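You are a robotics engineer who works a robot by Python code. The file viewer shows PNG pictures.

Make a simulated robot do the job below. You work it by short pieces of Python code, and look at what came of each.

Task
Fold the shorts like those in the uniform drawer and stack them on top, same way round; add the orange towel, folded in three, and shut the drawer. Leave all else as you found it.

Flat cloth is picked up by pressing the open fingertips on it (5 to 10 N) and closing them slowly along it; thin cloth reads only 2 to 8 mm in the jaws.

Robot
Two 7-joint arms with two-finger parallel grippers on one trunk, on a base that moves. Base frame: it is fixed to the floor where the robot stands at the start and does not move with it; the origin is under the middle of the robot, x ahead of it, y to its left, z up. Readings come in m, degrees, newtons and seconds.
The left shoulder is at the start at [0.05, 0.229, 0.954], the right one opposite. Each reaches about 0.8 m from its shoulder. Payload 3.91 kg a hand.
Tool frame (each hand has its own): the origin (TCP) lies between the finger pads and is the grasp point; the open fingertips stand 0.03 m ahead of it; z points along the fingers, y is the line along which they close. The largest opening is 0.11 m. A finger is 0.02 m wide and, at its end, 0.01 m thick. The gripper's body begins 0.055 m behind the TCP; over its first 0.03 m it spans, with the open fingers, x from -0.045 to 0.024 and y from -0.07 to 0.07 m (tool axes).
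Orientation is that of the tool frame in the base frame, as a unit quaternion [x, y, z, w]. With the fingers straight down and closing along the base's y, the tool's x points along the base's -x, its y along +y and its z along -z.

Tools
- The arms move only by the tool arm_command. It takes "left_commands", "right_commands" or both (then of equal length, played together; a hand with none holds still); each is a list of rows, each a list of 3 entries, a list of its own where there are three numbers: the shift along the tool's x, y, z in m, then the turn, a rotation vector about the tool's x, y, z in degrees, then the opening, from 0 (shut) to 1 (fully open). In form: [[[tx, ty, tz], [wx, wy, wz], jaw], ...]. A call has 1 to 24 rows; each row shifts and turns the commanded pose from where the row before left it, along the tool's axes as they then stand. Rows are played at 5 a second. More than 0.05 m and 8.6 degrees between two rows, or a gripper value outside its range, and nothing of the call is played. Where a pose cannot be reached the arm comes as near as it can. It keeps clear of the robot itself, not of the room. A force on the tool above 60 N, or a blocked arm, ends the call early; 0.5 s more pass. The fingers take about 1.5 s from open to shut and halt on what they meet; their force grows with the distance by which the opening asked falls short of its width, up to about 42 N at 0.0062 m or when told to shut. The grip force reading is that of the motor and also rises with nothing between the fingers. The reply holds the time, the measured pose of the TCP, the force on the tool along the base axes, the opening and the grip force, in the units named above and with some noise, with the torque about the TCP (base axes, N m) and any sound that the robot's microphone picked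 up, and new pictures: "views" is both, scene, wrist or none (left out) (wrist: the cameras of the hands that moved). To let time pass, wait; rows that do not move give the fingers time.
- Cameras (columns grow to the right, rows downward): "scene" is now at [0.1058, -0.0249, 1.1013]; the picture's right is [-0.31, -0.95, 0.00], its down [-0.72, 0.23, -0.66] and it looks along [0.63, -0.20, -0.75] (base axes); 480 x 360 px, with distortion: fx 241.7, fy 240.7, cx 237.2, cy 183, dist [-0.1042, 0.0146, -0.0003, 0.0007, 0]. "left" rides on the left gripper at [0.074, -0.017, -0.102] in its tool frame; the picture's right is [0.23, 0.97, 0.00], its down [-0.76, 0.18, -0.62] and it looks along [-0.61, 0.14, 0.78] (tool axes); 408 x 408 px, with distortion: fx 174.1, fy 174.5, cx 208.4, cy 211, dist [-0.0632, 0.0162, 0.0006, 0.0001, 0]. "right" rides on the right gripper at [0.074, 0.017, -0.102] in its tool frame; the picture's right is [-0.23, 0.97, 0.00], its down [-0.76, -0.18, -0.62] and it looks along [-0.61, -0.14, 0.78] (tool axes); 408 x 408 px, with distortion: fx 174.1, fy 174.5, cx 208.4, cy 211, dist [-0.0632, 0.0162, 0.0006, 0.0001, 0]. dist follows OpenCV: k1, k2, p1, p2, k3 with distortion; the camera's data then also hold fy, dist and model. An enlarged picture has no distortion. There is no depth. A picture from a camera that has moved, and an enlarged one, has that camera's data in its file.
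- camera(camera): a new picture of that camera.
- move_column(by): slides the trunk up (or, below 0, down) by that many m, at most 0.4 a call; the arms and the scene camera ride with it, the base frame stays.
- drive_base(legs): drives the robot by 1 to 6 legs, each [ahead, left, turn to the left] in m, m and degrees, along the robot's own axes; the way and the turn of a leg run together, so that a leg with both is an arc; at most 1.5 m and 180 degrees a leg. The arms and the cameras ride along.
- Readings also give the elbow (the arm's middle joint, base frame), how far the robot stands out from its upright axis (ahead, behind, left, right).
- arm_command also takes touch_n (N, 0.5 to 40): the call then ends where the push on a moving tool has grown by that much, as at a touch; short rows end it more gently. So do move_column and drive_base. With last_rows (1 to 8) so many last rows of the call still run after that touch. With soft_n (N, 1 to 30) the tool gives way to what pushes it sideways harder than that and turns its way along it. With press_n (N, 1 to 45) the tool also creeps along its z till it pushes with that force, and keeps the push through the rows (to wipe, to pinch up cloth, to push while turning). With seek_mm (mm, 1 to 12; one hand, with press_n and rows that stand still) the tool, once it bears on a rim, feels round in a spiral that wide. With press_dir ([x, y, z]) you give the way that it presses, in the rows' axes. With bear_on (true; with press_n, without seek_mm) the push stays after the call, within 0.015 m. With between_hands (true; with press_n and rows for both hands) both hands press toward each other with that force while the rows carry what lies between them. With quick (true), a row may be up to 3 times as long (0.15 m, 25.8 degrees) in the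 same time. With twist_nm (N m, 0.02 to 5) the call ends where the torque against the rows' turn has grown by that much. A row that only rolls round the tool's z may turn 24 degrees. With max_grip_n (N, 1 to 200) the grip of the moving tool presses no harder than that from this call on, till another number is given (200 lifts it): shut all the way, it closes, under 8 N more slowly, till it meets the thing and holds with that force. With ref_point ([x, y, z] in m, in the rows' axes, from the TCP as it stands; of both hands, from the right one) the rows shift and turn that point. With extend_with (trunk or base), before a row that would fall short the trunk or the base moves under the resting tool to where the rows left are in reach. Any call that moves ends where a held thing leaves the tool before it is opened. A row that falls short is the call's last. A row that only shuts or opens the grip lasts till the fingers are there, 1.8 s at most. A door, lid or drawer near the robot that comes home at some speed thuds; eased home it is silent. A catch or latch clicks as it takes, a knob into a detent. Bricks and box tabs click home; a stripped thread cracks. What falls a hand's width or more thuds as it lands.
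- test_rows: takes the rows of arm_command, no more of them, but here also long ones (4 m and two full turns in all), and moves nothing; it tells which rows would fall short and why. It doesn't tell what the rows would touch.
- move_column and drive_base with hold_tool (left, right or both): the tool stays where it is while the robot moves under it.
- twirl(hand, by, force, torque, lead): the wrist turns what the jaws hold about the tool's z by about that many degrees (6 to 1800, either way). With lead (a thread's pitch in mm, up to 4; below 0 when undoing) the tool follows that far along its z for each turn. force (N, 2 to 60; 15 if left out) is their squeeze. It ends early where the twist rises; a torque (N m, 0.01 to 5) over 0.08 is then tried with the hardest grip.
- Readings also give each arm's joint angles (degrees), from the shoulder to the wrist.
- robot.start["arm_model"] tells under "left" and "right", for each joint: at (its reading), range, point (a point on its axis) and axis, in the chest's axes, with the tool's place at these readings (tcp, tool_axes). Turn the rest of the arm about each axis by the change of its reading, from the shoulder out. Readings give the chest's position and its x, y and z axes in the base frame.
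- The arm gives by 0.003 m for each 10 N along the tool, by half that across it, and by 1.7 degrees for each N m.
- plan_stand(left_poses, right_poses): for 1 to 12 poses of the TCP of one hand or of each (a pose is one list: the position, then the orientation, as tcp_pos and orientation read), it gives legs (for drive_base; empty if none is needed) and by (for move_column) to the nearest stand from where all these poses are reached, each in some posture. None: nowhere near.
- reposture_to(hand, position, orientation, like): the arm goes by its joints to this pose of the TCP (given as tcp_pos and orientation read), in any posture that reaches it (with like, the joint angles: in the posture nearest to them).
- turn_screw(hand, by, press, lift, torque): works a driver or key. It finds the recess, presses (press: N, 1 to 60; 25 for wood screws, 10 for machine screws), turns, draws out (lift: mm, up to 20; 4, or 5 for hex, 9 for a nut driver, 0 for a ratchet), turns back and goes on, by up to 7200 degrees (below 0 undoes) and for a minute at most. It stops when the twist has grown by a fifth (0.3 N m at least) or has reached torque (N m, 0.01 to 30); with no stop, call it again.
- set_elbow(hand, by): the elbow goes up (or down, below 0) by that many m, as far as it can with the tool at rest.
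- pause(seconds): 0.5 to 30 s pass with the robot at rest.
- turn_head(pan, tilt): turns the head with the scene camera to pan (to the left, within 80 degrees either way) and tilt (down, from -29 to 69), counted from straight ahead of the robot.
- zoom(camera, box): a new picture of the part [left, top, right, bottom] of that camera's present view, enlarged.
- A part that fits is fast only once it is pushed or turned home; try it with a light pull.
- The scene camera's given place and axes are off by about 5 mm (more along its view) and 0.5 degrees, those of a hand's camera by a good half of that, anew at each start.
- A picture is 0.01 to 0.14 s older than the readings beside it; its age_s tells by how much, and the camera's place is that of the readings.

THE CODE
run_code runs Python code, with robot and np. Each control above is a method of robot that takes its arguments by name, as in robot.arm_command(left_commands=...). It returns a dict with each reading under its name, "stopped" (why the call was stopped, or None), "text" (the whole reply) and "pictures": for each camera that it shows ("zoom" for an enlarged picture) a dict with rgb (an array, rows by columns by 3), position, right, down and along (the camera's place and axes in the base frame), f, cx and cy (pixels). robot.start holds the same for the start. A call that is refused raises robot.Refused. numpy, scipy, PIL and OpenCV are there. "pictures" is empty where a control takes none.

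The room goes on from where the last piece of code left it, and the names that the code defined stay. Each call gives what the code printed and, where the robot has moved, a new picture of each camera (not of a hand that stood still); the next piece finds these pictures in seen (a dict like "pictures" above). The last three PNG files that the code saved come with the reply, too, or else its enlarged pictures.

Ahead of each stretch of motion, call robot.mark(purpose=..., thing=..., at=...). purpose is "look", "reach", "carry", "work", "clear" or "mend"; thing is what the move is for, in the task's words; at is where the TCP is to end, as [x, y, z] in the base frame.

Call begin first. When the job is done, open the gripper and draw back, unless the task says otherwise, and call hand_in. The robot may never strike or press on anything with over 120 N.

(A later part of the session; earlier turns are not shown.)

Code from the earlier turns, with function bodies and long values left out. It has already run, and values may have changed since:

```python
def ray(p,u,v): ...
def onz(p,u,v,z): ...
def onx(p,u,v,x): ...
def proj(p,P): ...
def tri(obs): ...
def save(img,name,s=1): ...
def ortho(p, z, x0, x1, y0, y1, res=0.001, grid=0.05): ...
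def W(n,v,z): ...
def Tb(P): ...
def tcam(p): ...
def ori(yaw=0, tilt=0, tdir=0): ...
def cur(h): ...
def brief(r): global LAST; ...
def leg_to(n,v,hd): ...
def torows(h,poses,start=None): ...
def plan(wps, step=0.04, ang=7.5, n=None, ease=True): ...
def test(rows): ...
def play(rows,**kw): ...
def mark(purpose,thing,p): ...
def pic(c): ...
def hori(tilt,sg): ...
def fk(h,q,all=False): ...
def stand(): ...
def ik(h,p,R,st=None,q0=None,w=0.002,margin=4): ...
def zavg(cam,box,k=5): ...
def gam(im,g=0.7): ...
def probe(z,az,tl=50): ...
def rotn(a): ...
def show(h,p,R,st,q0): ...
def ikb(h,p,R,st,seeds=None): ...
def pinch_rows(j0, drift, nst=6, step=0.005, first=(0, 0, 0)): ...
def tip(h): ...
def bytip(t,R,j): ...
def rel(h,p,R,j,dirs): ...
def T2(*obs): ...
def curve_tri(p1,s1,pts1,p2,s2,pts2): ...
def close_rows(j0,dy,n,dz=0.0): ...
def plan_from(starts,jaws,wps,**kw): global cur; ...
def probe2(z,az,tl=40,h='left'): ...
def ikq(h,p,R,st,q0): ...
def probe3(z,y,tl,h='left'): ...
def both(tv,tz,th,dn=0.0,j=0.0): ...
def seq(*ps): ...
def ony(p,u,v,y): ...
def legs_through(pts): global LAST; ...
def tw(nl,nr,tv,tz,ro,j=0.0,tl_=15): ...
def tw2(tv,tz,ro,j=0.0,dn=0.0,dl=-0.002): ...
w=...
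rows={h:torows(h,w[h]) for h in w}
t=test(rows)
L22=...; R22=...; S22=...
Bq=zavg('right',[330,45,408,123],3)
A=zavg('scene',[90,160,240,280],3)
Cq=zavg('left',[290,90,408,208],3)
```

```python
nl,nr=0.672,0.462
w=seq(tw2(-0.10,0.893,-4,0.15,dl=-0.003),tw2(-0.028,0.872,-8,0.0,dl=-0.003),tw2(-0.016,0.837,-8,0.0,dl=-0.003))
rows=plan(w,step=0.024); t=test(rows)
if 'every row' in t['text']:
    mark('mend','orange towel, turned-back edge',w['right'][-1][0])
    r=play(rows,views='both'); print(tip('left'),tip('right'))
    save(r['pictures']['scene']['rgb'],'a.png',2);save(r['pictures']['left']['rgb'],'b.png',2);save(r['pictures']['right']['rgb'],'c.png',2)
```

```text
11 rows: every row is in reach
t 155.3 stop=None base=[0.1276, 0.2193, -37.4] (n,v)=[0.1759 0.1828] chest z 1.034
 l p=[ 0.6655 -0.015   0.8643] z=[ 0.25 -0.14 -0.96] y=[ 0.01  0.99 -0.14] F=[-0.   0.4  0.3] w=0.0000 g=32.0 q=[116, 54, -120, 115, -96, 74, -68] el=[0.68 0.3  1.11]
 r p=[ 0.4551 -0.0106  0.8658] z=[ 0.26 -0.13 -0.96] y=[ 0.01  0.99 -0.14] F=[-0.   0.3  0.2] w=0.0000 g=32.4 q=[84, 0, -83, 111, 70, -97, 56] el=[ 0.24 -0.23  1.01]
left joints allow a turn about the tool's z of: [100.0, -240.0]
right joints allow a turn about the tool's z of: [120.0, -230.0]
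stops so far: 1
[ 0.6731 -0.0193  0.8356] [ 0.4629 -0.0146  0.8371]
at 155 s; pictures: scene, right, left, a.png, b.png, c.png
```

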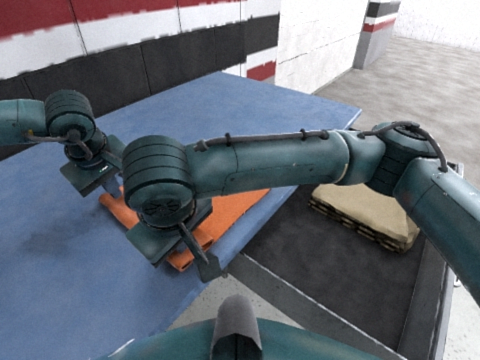

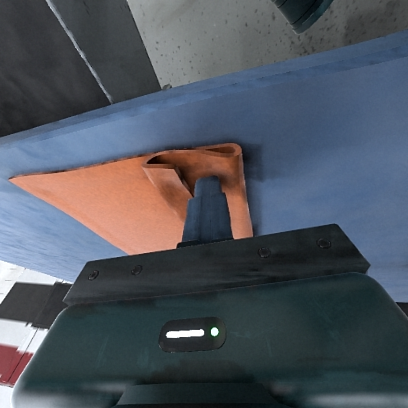

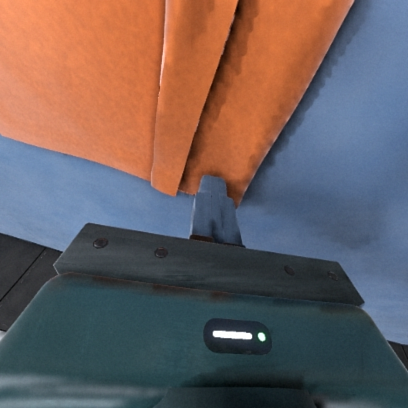

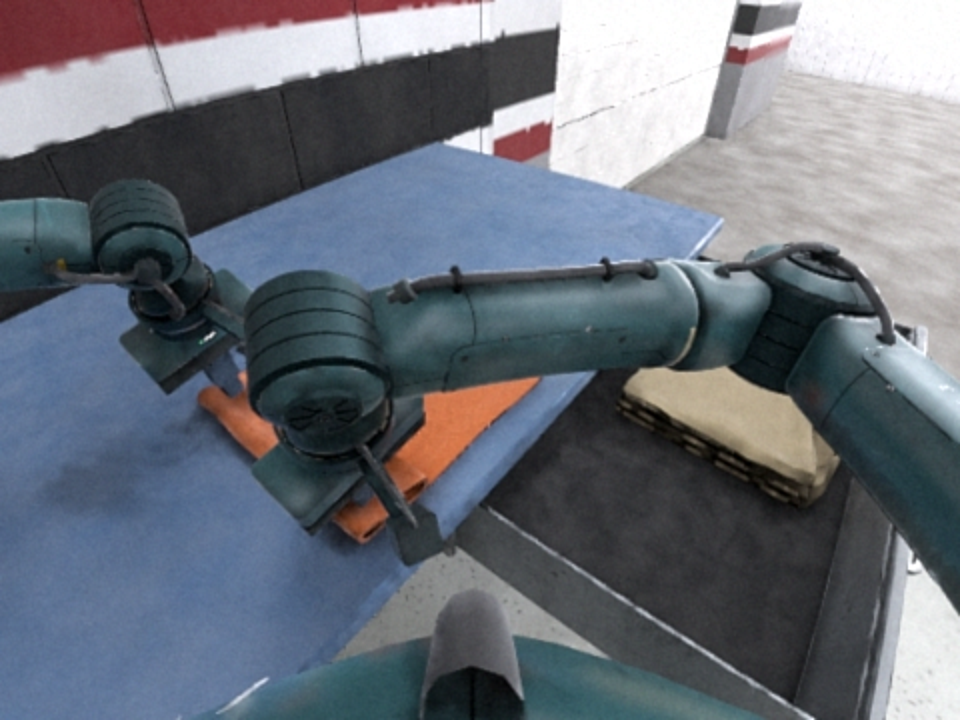

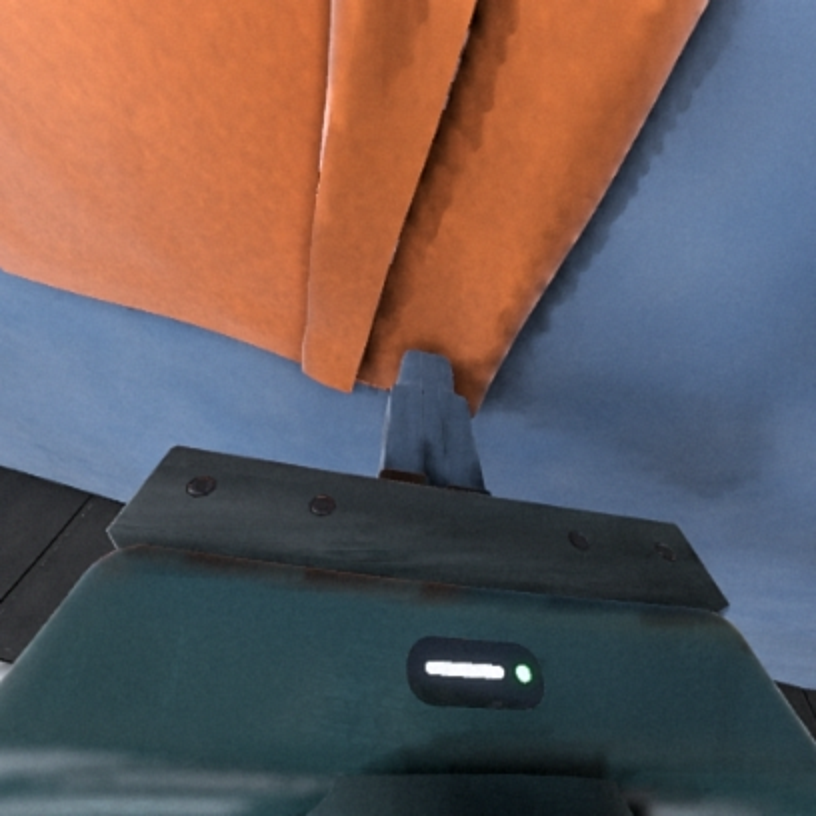

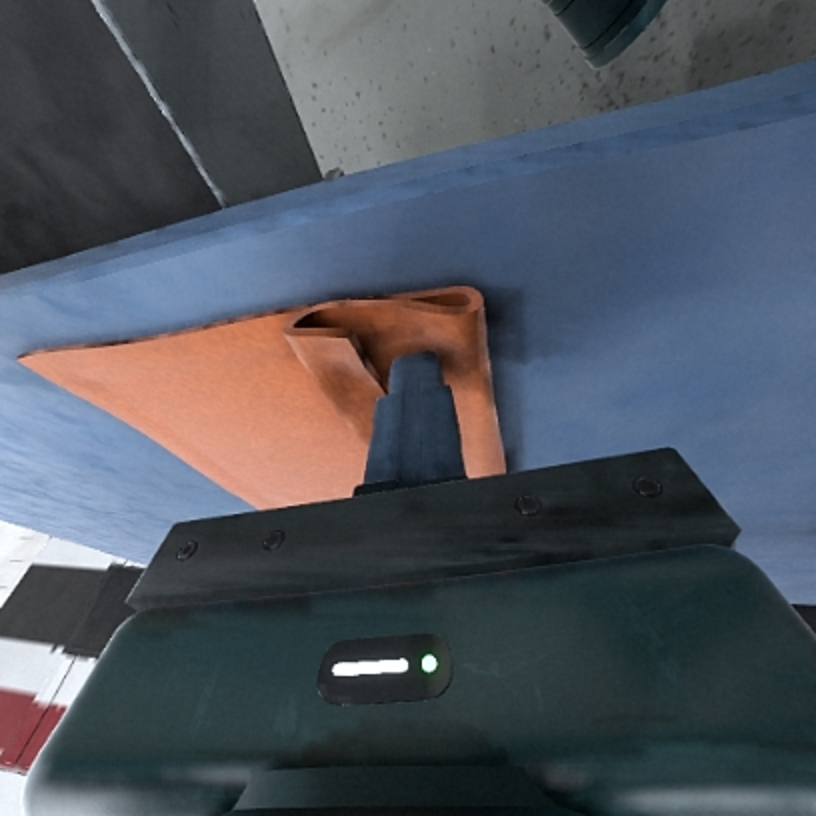

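```python
rows=[[[0,0,0],[0,0,0],0.0]]*5
w_=0.0
for i in range(11):
    w_+=0.008; rows=rows+[[[0,-0.004,0],[0,0,0],w_/0.11]]
rows+=[[[0,0,0],[0,0,0],w_/0.11]]
r=play({'left':rows,'right':rows},press_n=4,views='both'); print(tip('left'),tip('right'))
save(r['pictures']['scene']['rgb'],'a.png',2);save(r['pictures']['left']['rgb'],'b.png',2);save(r['pictures']['right']['rgb'],'c.png',2)
```

```text
t 159.0 stop=None base=[0.1276, 0.2194, -37.4] (n,v)=[0.1759 0.1829] chest z 1.034
 l p=[ 0.6679 -0.0597  0.8608] z=[ 0.26 -0.13 -0.96] y=[ 0.01  0.99 -0.13] F=[-0.8  1.   3.3] w=0.0883 g=0.3 q=[113, 45, -118, 106, -95, 73, -68] el=[0.68 0.25 1.12]
 r p=[ 0.4574 -0.0554  0.8631] z=[ 0.26 -0.13 -0.96] y=[-0.    0.99 -0.13] F=[0.6 1.3 2.7] w=0.0877 g=0.1 q=[84, 7, -83, 110, 70, -94, 49] el=[ 0.21 -0.25  1.  ]
left joints allow a turn about the tool's z of: [100.0, -240.0]
right joints allow a turn about the tool's z of: [130.0, -220.0]
stops so far: 1
[ 0.6756 -0.0636  0.8321] [ 0.4651 -0.0593  0.8344]
at 159 s; pictures: scene, right, left, a.png, b.png, c.png
```

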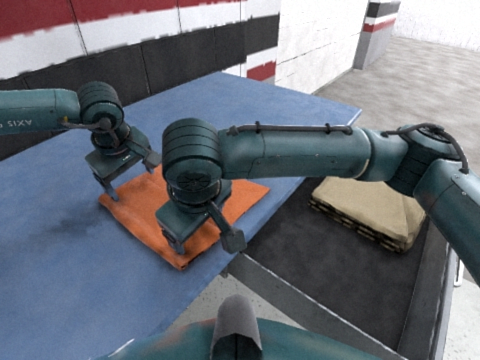

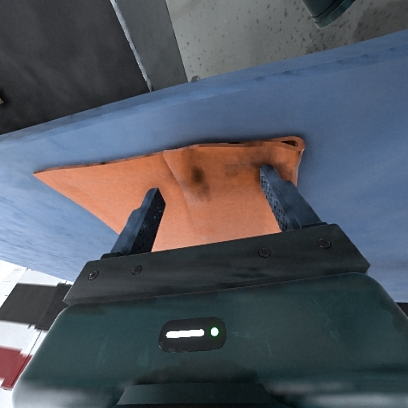

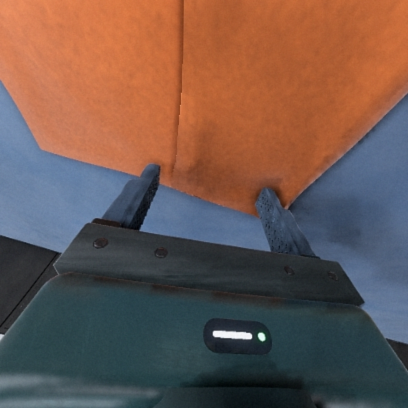

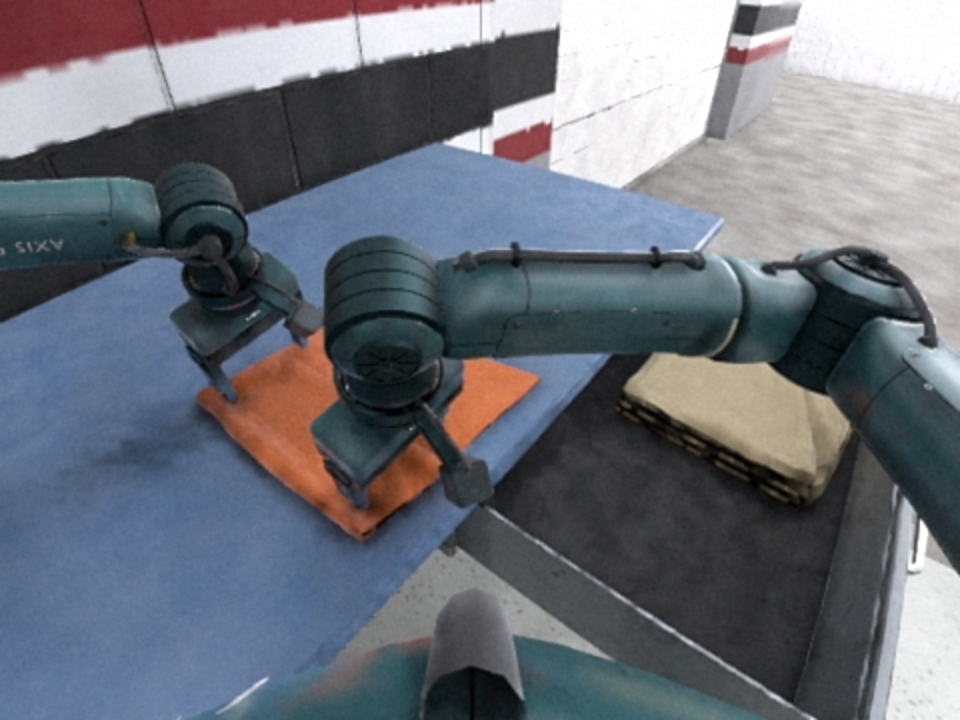

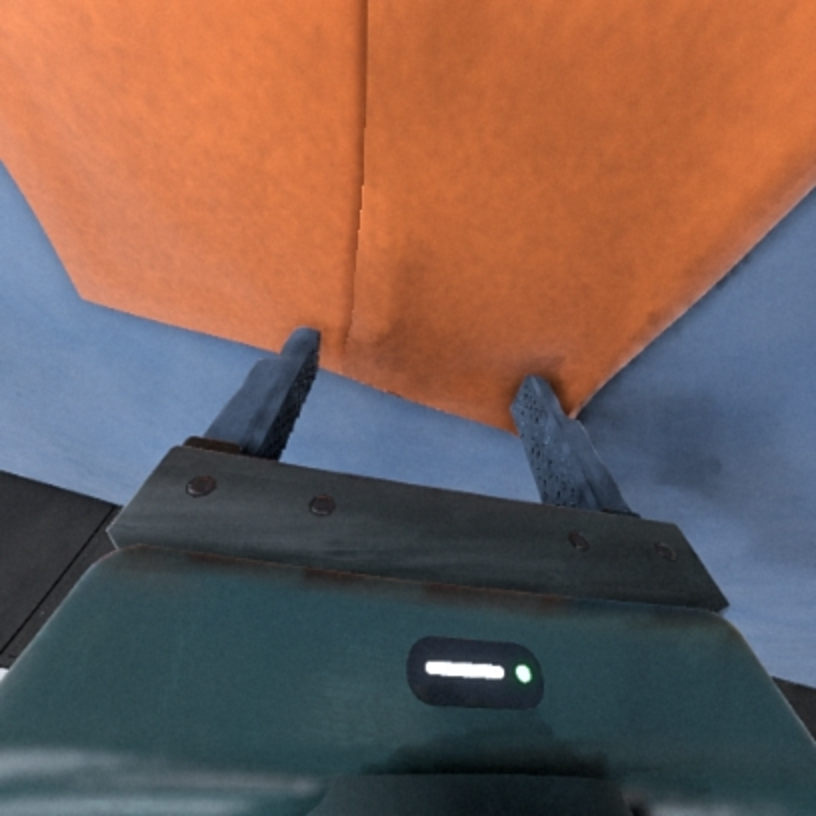

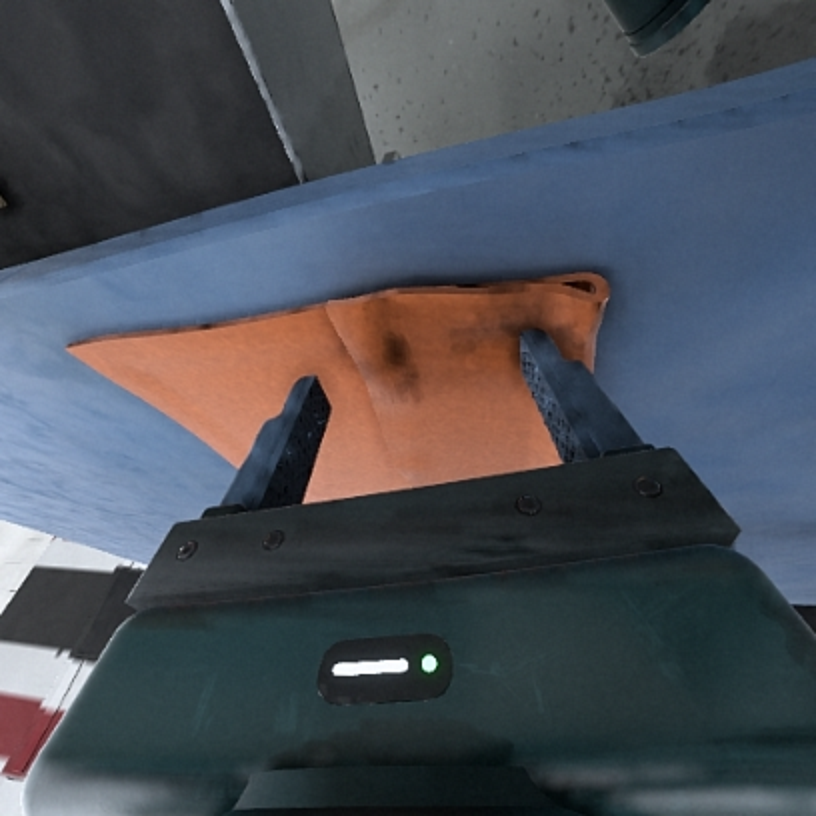

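```python
R23=tcam(r['pictures']['right']); L23=tcam(r['pictures']['left'])
print('far corners',onz(R23,66/2,349/2,0.825),onz(L23,80/2,297/2,0.825),'flap edge',onz(L23,347/2,355/2,0.829),onz(L23,368/2,10/2,0.829),onz(R23,328/2,303/2,0.829),'fold',onz(R23,608/2,295/2,0.83),onz(L23,700/2,296/2,0.83))
nl,nr=0.668,0.464; j=0.335
w=seq(tw2(-0.064,0.852,-7,0.78,dn=0.003,dl=-0.004),tw2(-0.13,0.875,-3,0.5,dl=0),tw2(-0.208,0.862,0,j,dl=0.004),tw2(-0.220,0.837,0,j,dl=0.005))
rows=plan(w,step=0.024); t=test(rows)
if 'every row' in t['text']:
    mark('reach','orange towel, far edge',w['right'][-1][0])
    r=play(rows,views='both'); print(tip('left'),tip('right'))
    L24=tcam(r['pictures']['left']); R24=tcam(r['pictures']['right'])
    save(r['pictures']['scene']['rgb'],'a.png',2);save(r['pictures']['left']['rgb'],'b.png',2);save(r['pictures']['right']['rgb'],'c.png',2)
```

```text
far corners [ 0.4326 -0.2388  0.825 ] [ 0.7002 -0.235   0.825 ] flap edge [ 0.6827 -0.0947  0.829 ] [ 0.5762 -0.0971  0.829 ] [ 0.4306 -0.0875  0.829 ] fold [0.4432 0.0147 0.83  ] [0.6103 0.0163 0.83  ]
10 rows: every row is in reach
t 161.4 stop=None base=[0.1276, 0.2194, -37.4] (n,v)=[0.1759 0.1829] chest z 1.034
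 l p=[ 0.6607 -0.2155  0.866 ] z=[ 0.26 -0.01 -0.97] y=[-0.    1.   -0.01] F=[-0.4  0.1  0.2] w=0.0378 g=0.0 q=[102, 12, -112, 59, -84, 81, -84] el=[0.61 0.08 1.09]
 r p=[ 0.4559 -0.2204  0.8657] z=[ 0.26 -0.   -0.97] y=[ 0.  1. -0.] F=[0.1 0.2 0.1] w=0.0384 g=0.1 q=[80, 24, -74, 96, 77, -88, 18] el=[ 0.12 -0.29  0.99]
left joints allow a turn about the tool's z of: [80.0, -260.0]
right joints allow a turn about the tool's z of: [160.0, -190.0]
stops so far: 1
[ 0.6684 -0.2158  0.837 ] [ 0.4636 -0.2205  0.8367]
at 161 s; pictures: scene, right, left, a.png, b.png, c.png
```

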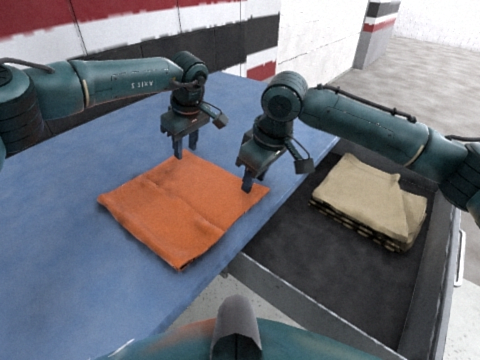

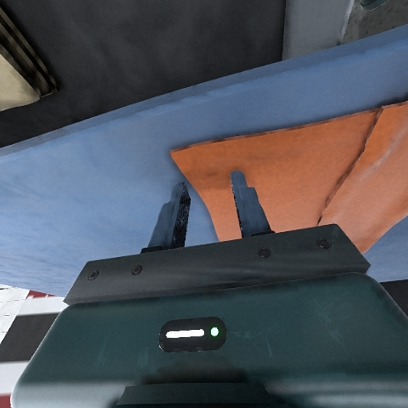

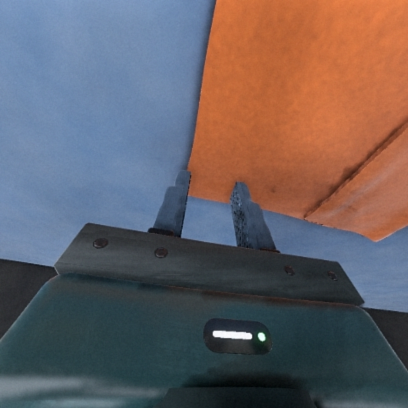

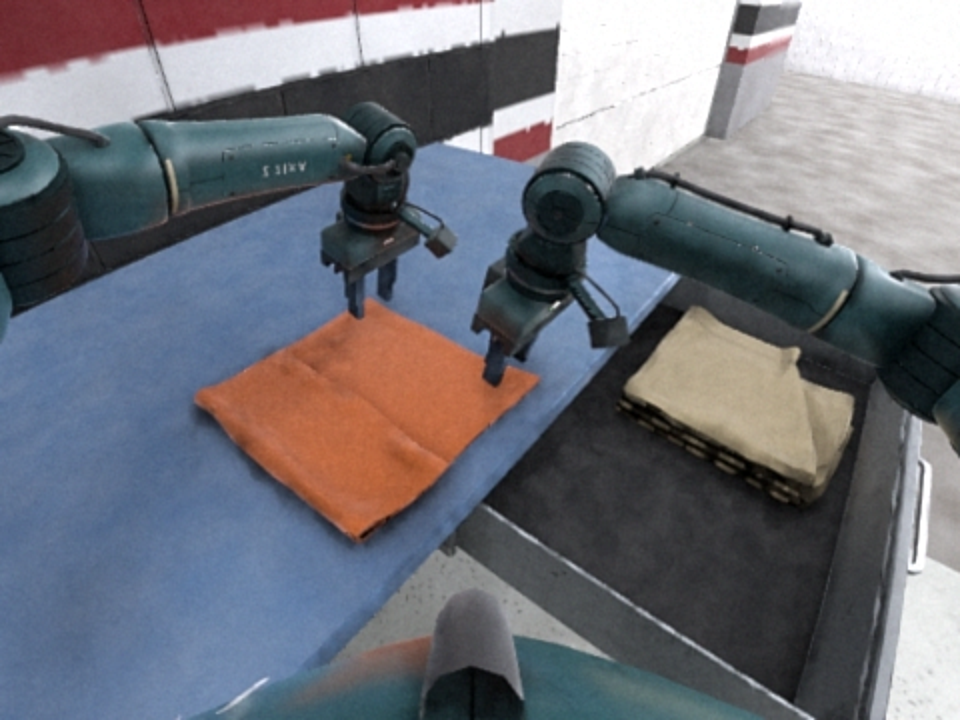

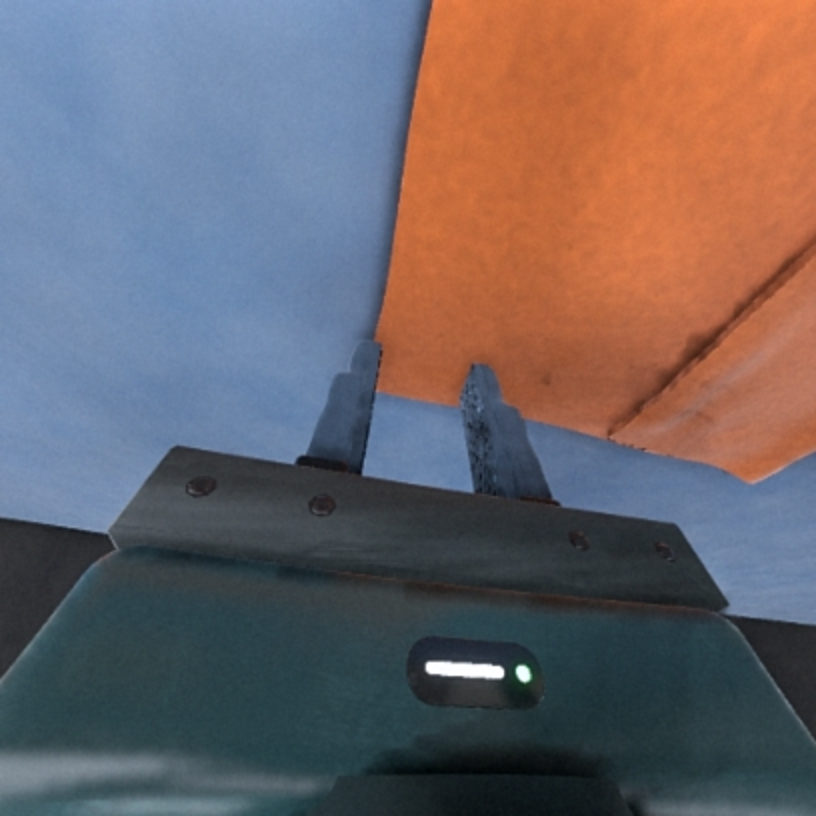

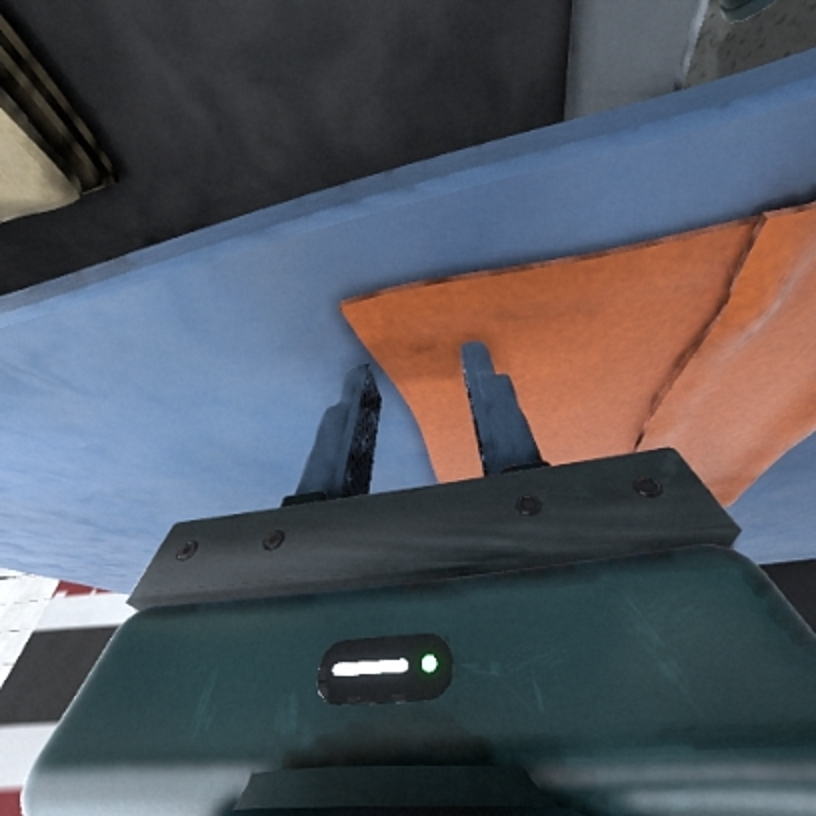

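```python
print('edge L',onz(L24,383/2,320/2,0.825),onz(L24,378/2,385/2,0.825),'edge R',onz(R24,342/2,303/2,0.825),onz(R24,385/2,372/2,0.825),onz(R24,410/2,410/2,0.825))
print('flap edge',onz(L24,612/2,435/2,0.829),onz(R24,762/2,214/2,0.829),'fold',onz(L24,752/2,482/2,0.835))
r=play({'left':pinch_rows(j,+1,nst=8,first=(0,0.007,0)),'right':pinch_rows(j,+1,nst=8,first=(0,0.008,0))},press_n=7,views='both'); print(tip('left'),tip('right'))
save(r['pictures']['scene']['rgb'],'a.png',2);save(r['pictures']['left']['rgb'],'b.png',2);save(r['pictures']['right']['rgb'],'c.png',2)
```

```text
edge L [ 0.6561 -0.2333  0.825 ] [ 0.697  -0.2298  0.825 ] edge R [ 0.4321 -0.2437  0.825 ] [ 0.4735 -0.2385  0.825 ] [ 0.5055 -0.2338  0.825 ]
flap edge [ 0.6935 -0.0962  0.829 ] [ 0.4312 -0.0926  0.829 ] fold [0.7029 0.0135 0.835 ]
t 164.7 stop=None base=[0.1276, 0.2193, -37.4] (n,v)=[0.1759 0.1828] chest z 1.034
 l p=[ 0.6647 -0.1934  0.8511] z=[ 0.26 -0.01 -0.97] y=[ 0.    1.   -0.01] F=[-0.8 -1.5  5.5] w=0.0038 g=41.7 q=[102, 17, -113, 66, -86, 79, -81] el=[0.63 0.1  1.09]
 r p=[ 0.4603 -0.1968  0.8521] z=[ 0.26 -0.01 -0.96] y=[ 0.01  1.   -0.01] F=[ 1.1 -1.9  8.7] w=0.0038 g=42.1 q=[78, 23, -76, 98, 74, -87, 22] el=[ 0.13 -0.29  0.98]
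left joints allow a turn about the tool's z of: [90.0, -250.0]
right joints allow a turn about the tool's z of: [160.0, -190.0]
stops so far: 1
[ 0.6725 -0.1938  0.8221] [ 0.4682 -0.1972  0.8232]
at 165 s; pictures: scene, right, left, a.png, b.png, c.png
```

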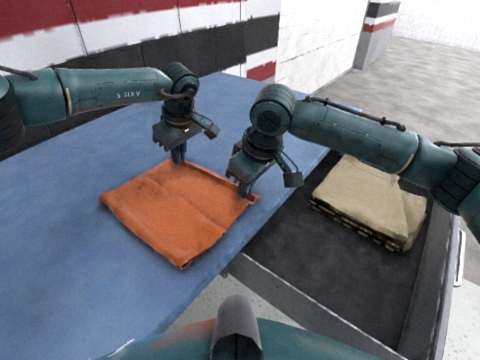

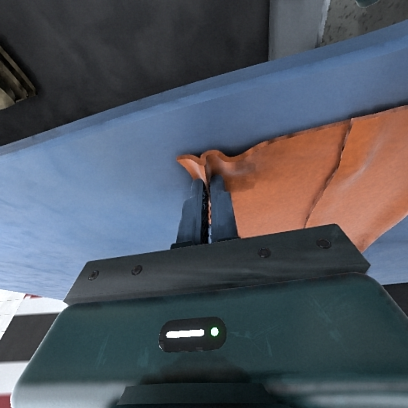

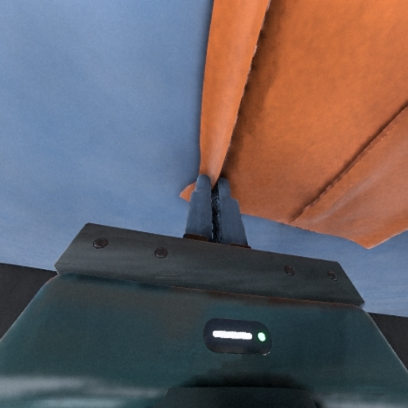

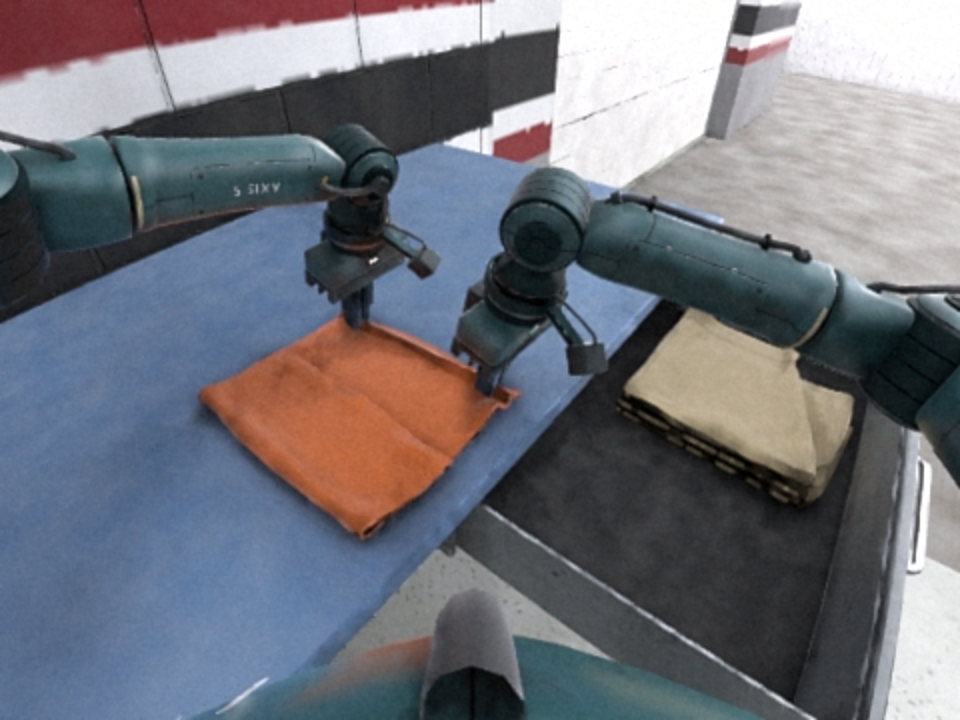

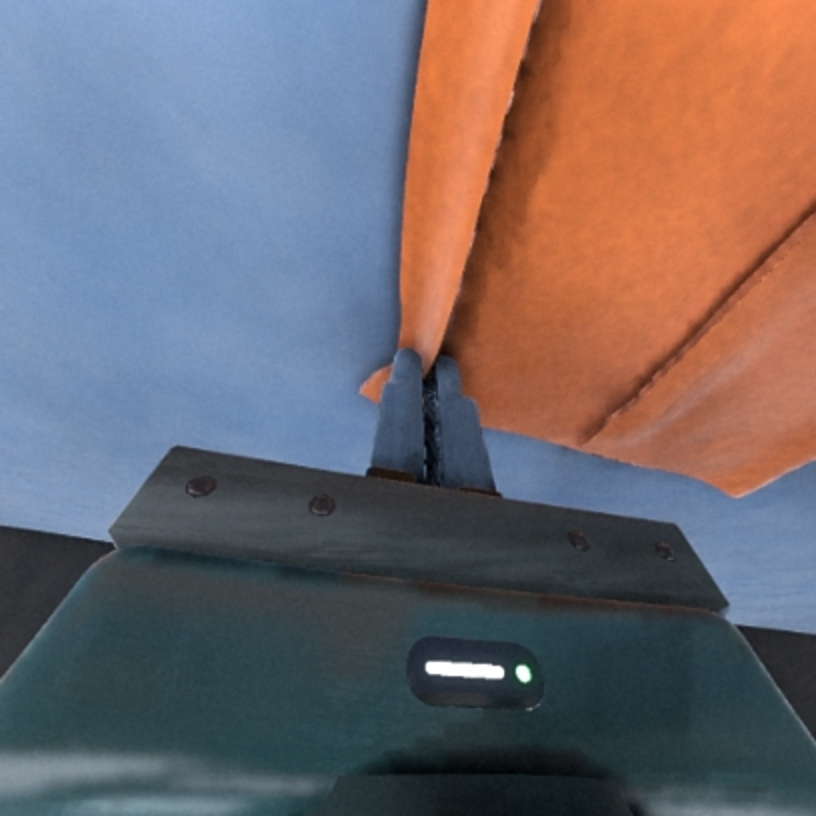

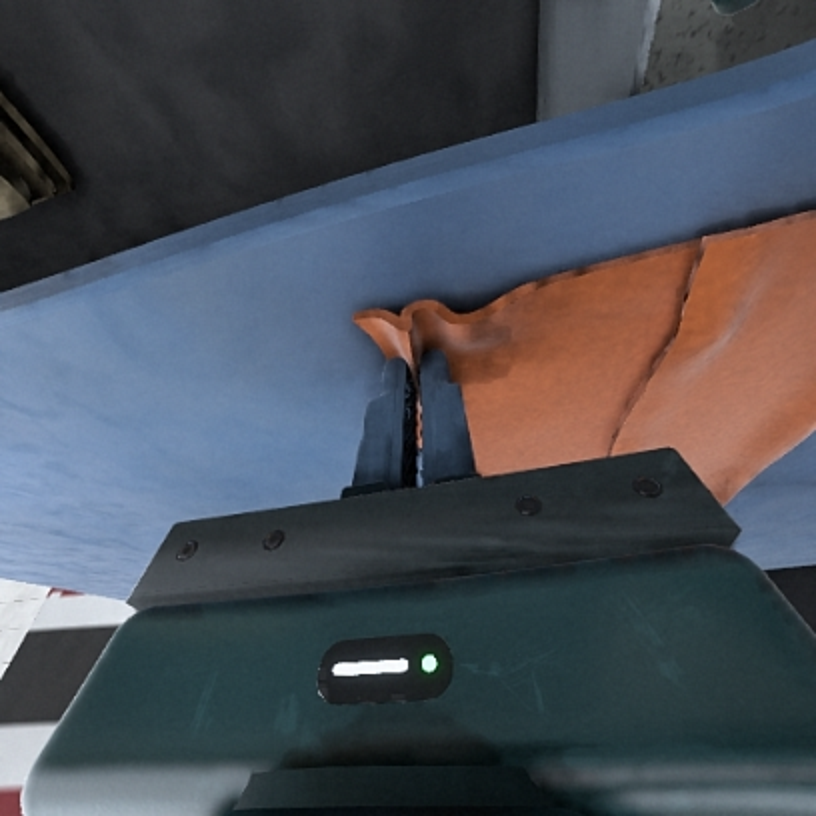

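```python
nl,nr=tip('left')[0]-0.001,tip('right')[0]
w=seq(tw2(-0.190,0.853,0,dl=0.003),tw2(-0.158,0.888,1,dl=0.002),tw2(-0.115,0.898,3,dl=0.001),tw2(-0.07,0.884,5,dl=0),tw2(-0.041,0.858,7,dl=-0.001),tw2(-0.034,0.842,8,dl=-0.002))
rows=plan(w,step=0.021); t=test(rows)
if 'every row' in t['text']:
    mark('work','orange towel, last third',w['right'][-1][0])
    r=play(rows,views='both'); print(tip('left'),tip('right'))
    L25=tcam(r['pictures']['left']); R25=tcam(r['pictures']['right'])
    save(r['pictures']['scene']['rgb'],'a.png',2);save(r['pictures']['left']['rgb'],'b.png',2);save(gam(zavg('right',[120,110,280,270],2)['rgb'],0.8),'c.png',2)
```

```text
12 rows: every row is in reach
t 167.5 stop=None base=[0.1276, 0.2193, -37.4] (n,v)=[0.1759 0.1828] chest z 1.034
 l p=[ 0.664  -0.0391  0.8676] z=[ 0.26  0.14 -0.96] y=[-0.    0.99  0.14] F=[-0.6 -0.2  2.2] w=0.0038 g=41.9 q=[112, 40, -117, 100, -87, 87, -74] el=[0.67 0.22 1.12]
 r p=[ 0.4591 -0.0377  0.8684] z=[ 0.25  0.14 -0.96] y=[-0.    0.99  0.15] F=[ 0.3 -0.3  2.7] w=0.0038 g=42.5 q=[78, 10, -76, 108, 78, -89, 46] el=[ 0.19 -0.26  0.98]
left joints allow a turn about the tool's z of: [90.0, -240.0]
right joints allow a turn about the tool's z of: [130.0, -220.0]
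stops so far: 1
[ 0.6718 -0.0349  0.8389] [ 0.4667 -0.0335  0.8397]
at 168 s; pictures: scene, right, left, a.png, b.png, c.png
```

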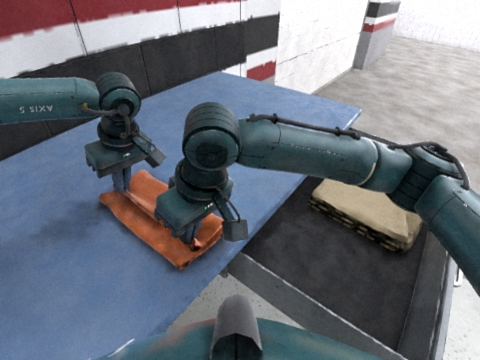

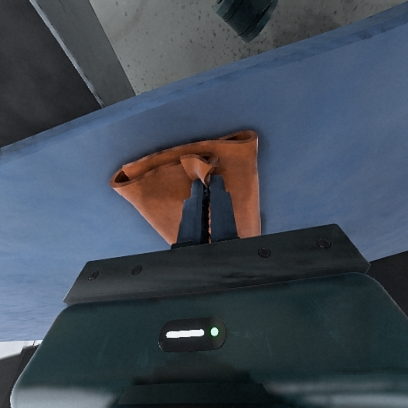

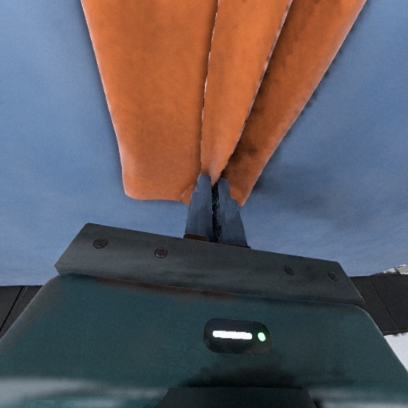

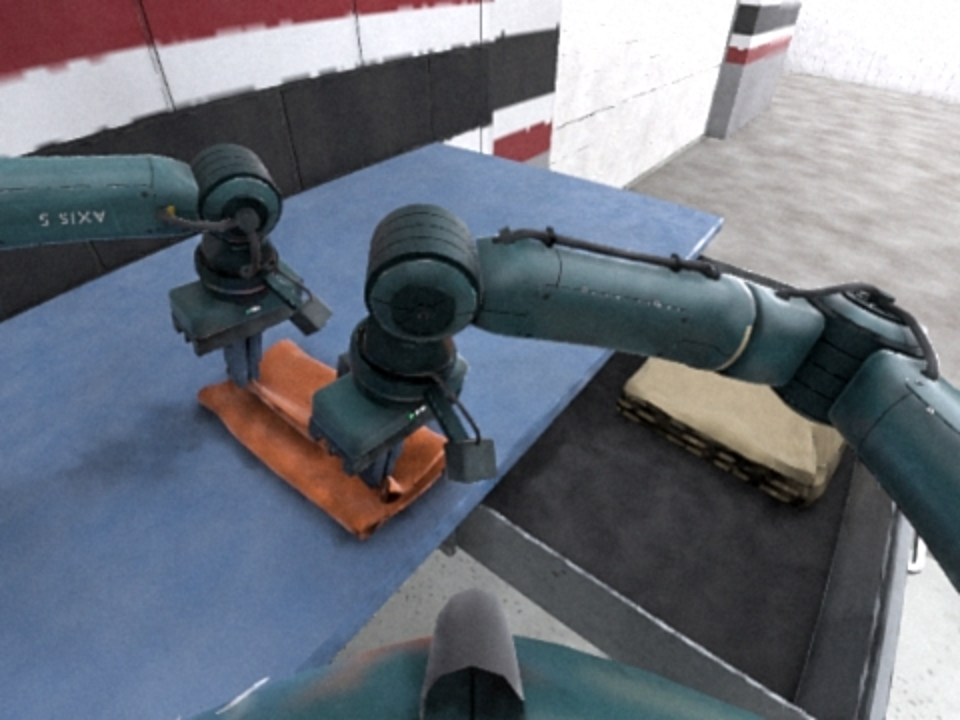

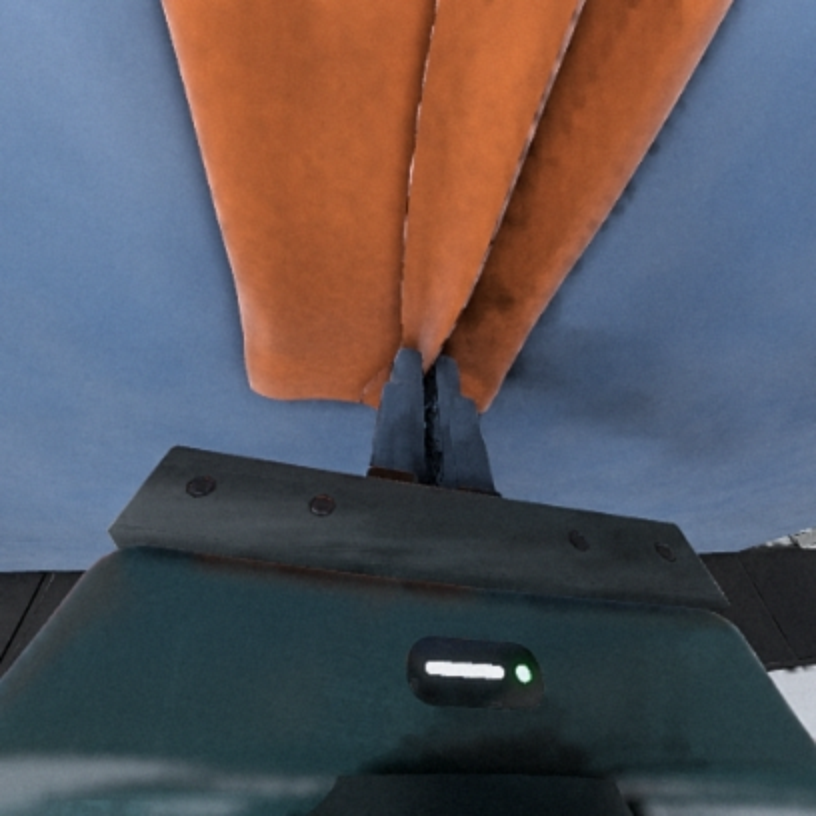

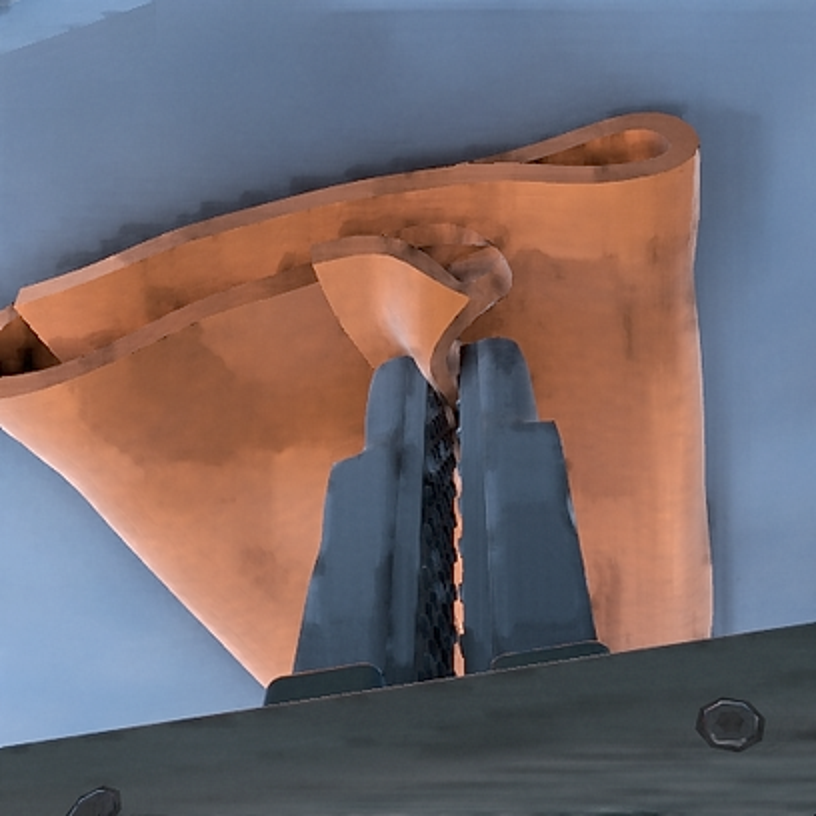

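```python
nl,nr=tip('left')[0],tip('right')[0]
P=[tw2(-0.034,0.842,8,0.12,dl=-0.001),tw2(-0.035,0.844,8,0.25,dl=-0.001),tw2(-0.037,0.856,8,0.27,dl=-0.001),tw2(-0.046,0.870,8,0.22,dl=0),tw2(-0.06,0.874,8,0.11,dl=0),tw2(-0.071,0.868,8,0.0,dl=0),tw2(-0.074,0.855,8,0.0,dl=0),tw2(-0.074,0.844,8,0.0,dl=0)]
w=seq(*P); rows={h:torows(h,w[h]) for h in w}; t=test(rows)
if 'every row' in t['text']:
    mark('work','orange towel, last third',w['right'][-1][0])
    r=play(rows,views='both'); print(tip('left'),tip('right'))
    save(r['pictures']['scene']['rgb'],'a.png',2);save(r['pictures']['left']['rgb'],'b.png',2);save(gam(zavg('right',[140,100,320,280],2)['rgb'],0.8),'c.png',2)
```

```text
8 rows: every row is in reach
t 169.6 stop=None base=[0.1276, 0.2193, -37.4] (n,v)=[0.1759 0.1828] chest z 1.034
 l p=[ 0.6645 -0.0784  0.8716] z=[ 0.25  0.13 -0.96] y=[0.   0.99 0.14] F=[0.1 0.2 0.2] w=0.0000 g=30.0 q=[110, 33, -115, 91, -86, 88, -76] el=[0.67 0.19 1.12]
 r p=[ 0.4599 -0.0782  0.871 ] z=[ 0.26  0.13 -0.96] y=[-0.    0.99  0.14] F=[0.7 0.4 0.1] w=0.0000 g=32.4 q=[78, 14, -74, 106, 79, -89, 39] el=[ 0.17 -0.27  0.98]
left joints allow a turn about the tool's z of: [90.0, -250.0]
right joints allow a turn about the tool's z of: [140.0, -210.0]
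stops so far: 1
[ 0.6722 -0.0744  0.8429] [ 0.4675 -0.0742  0.8423]
at 170 s; pictures: scene, right, left, a.png, b.png, c.png
```

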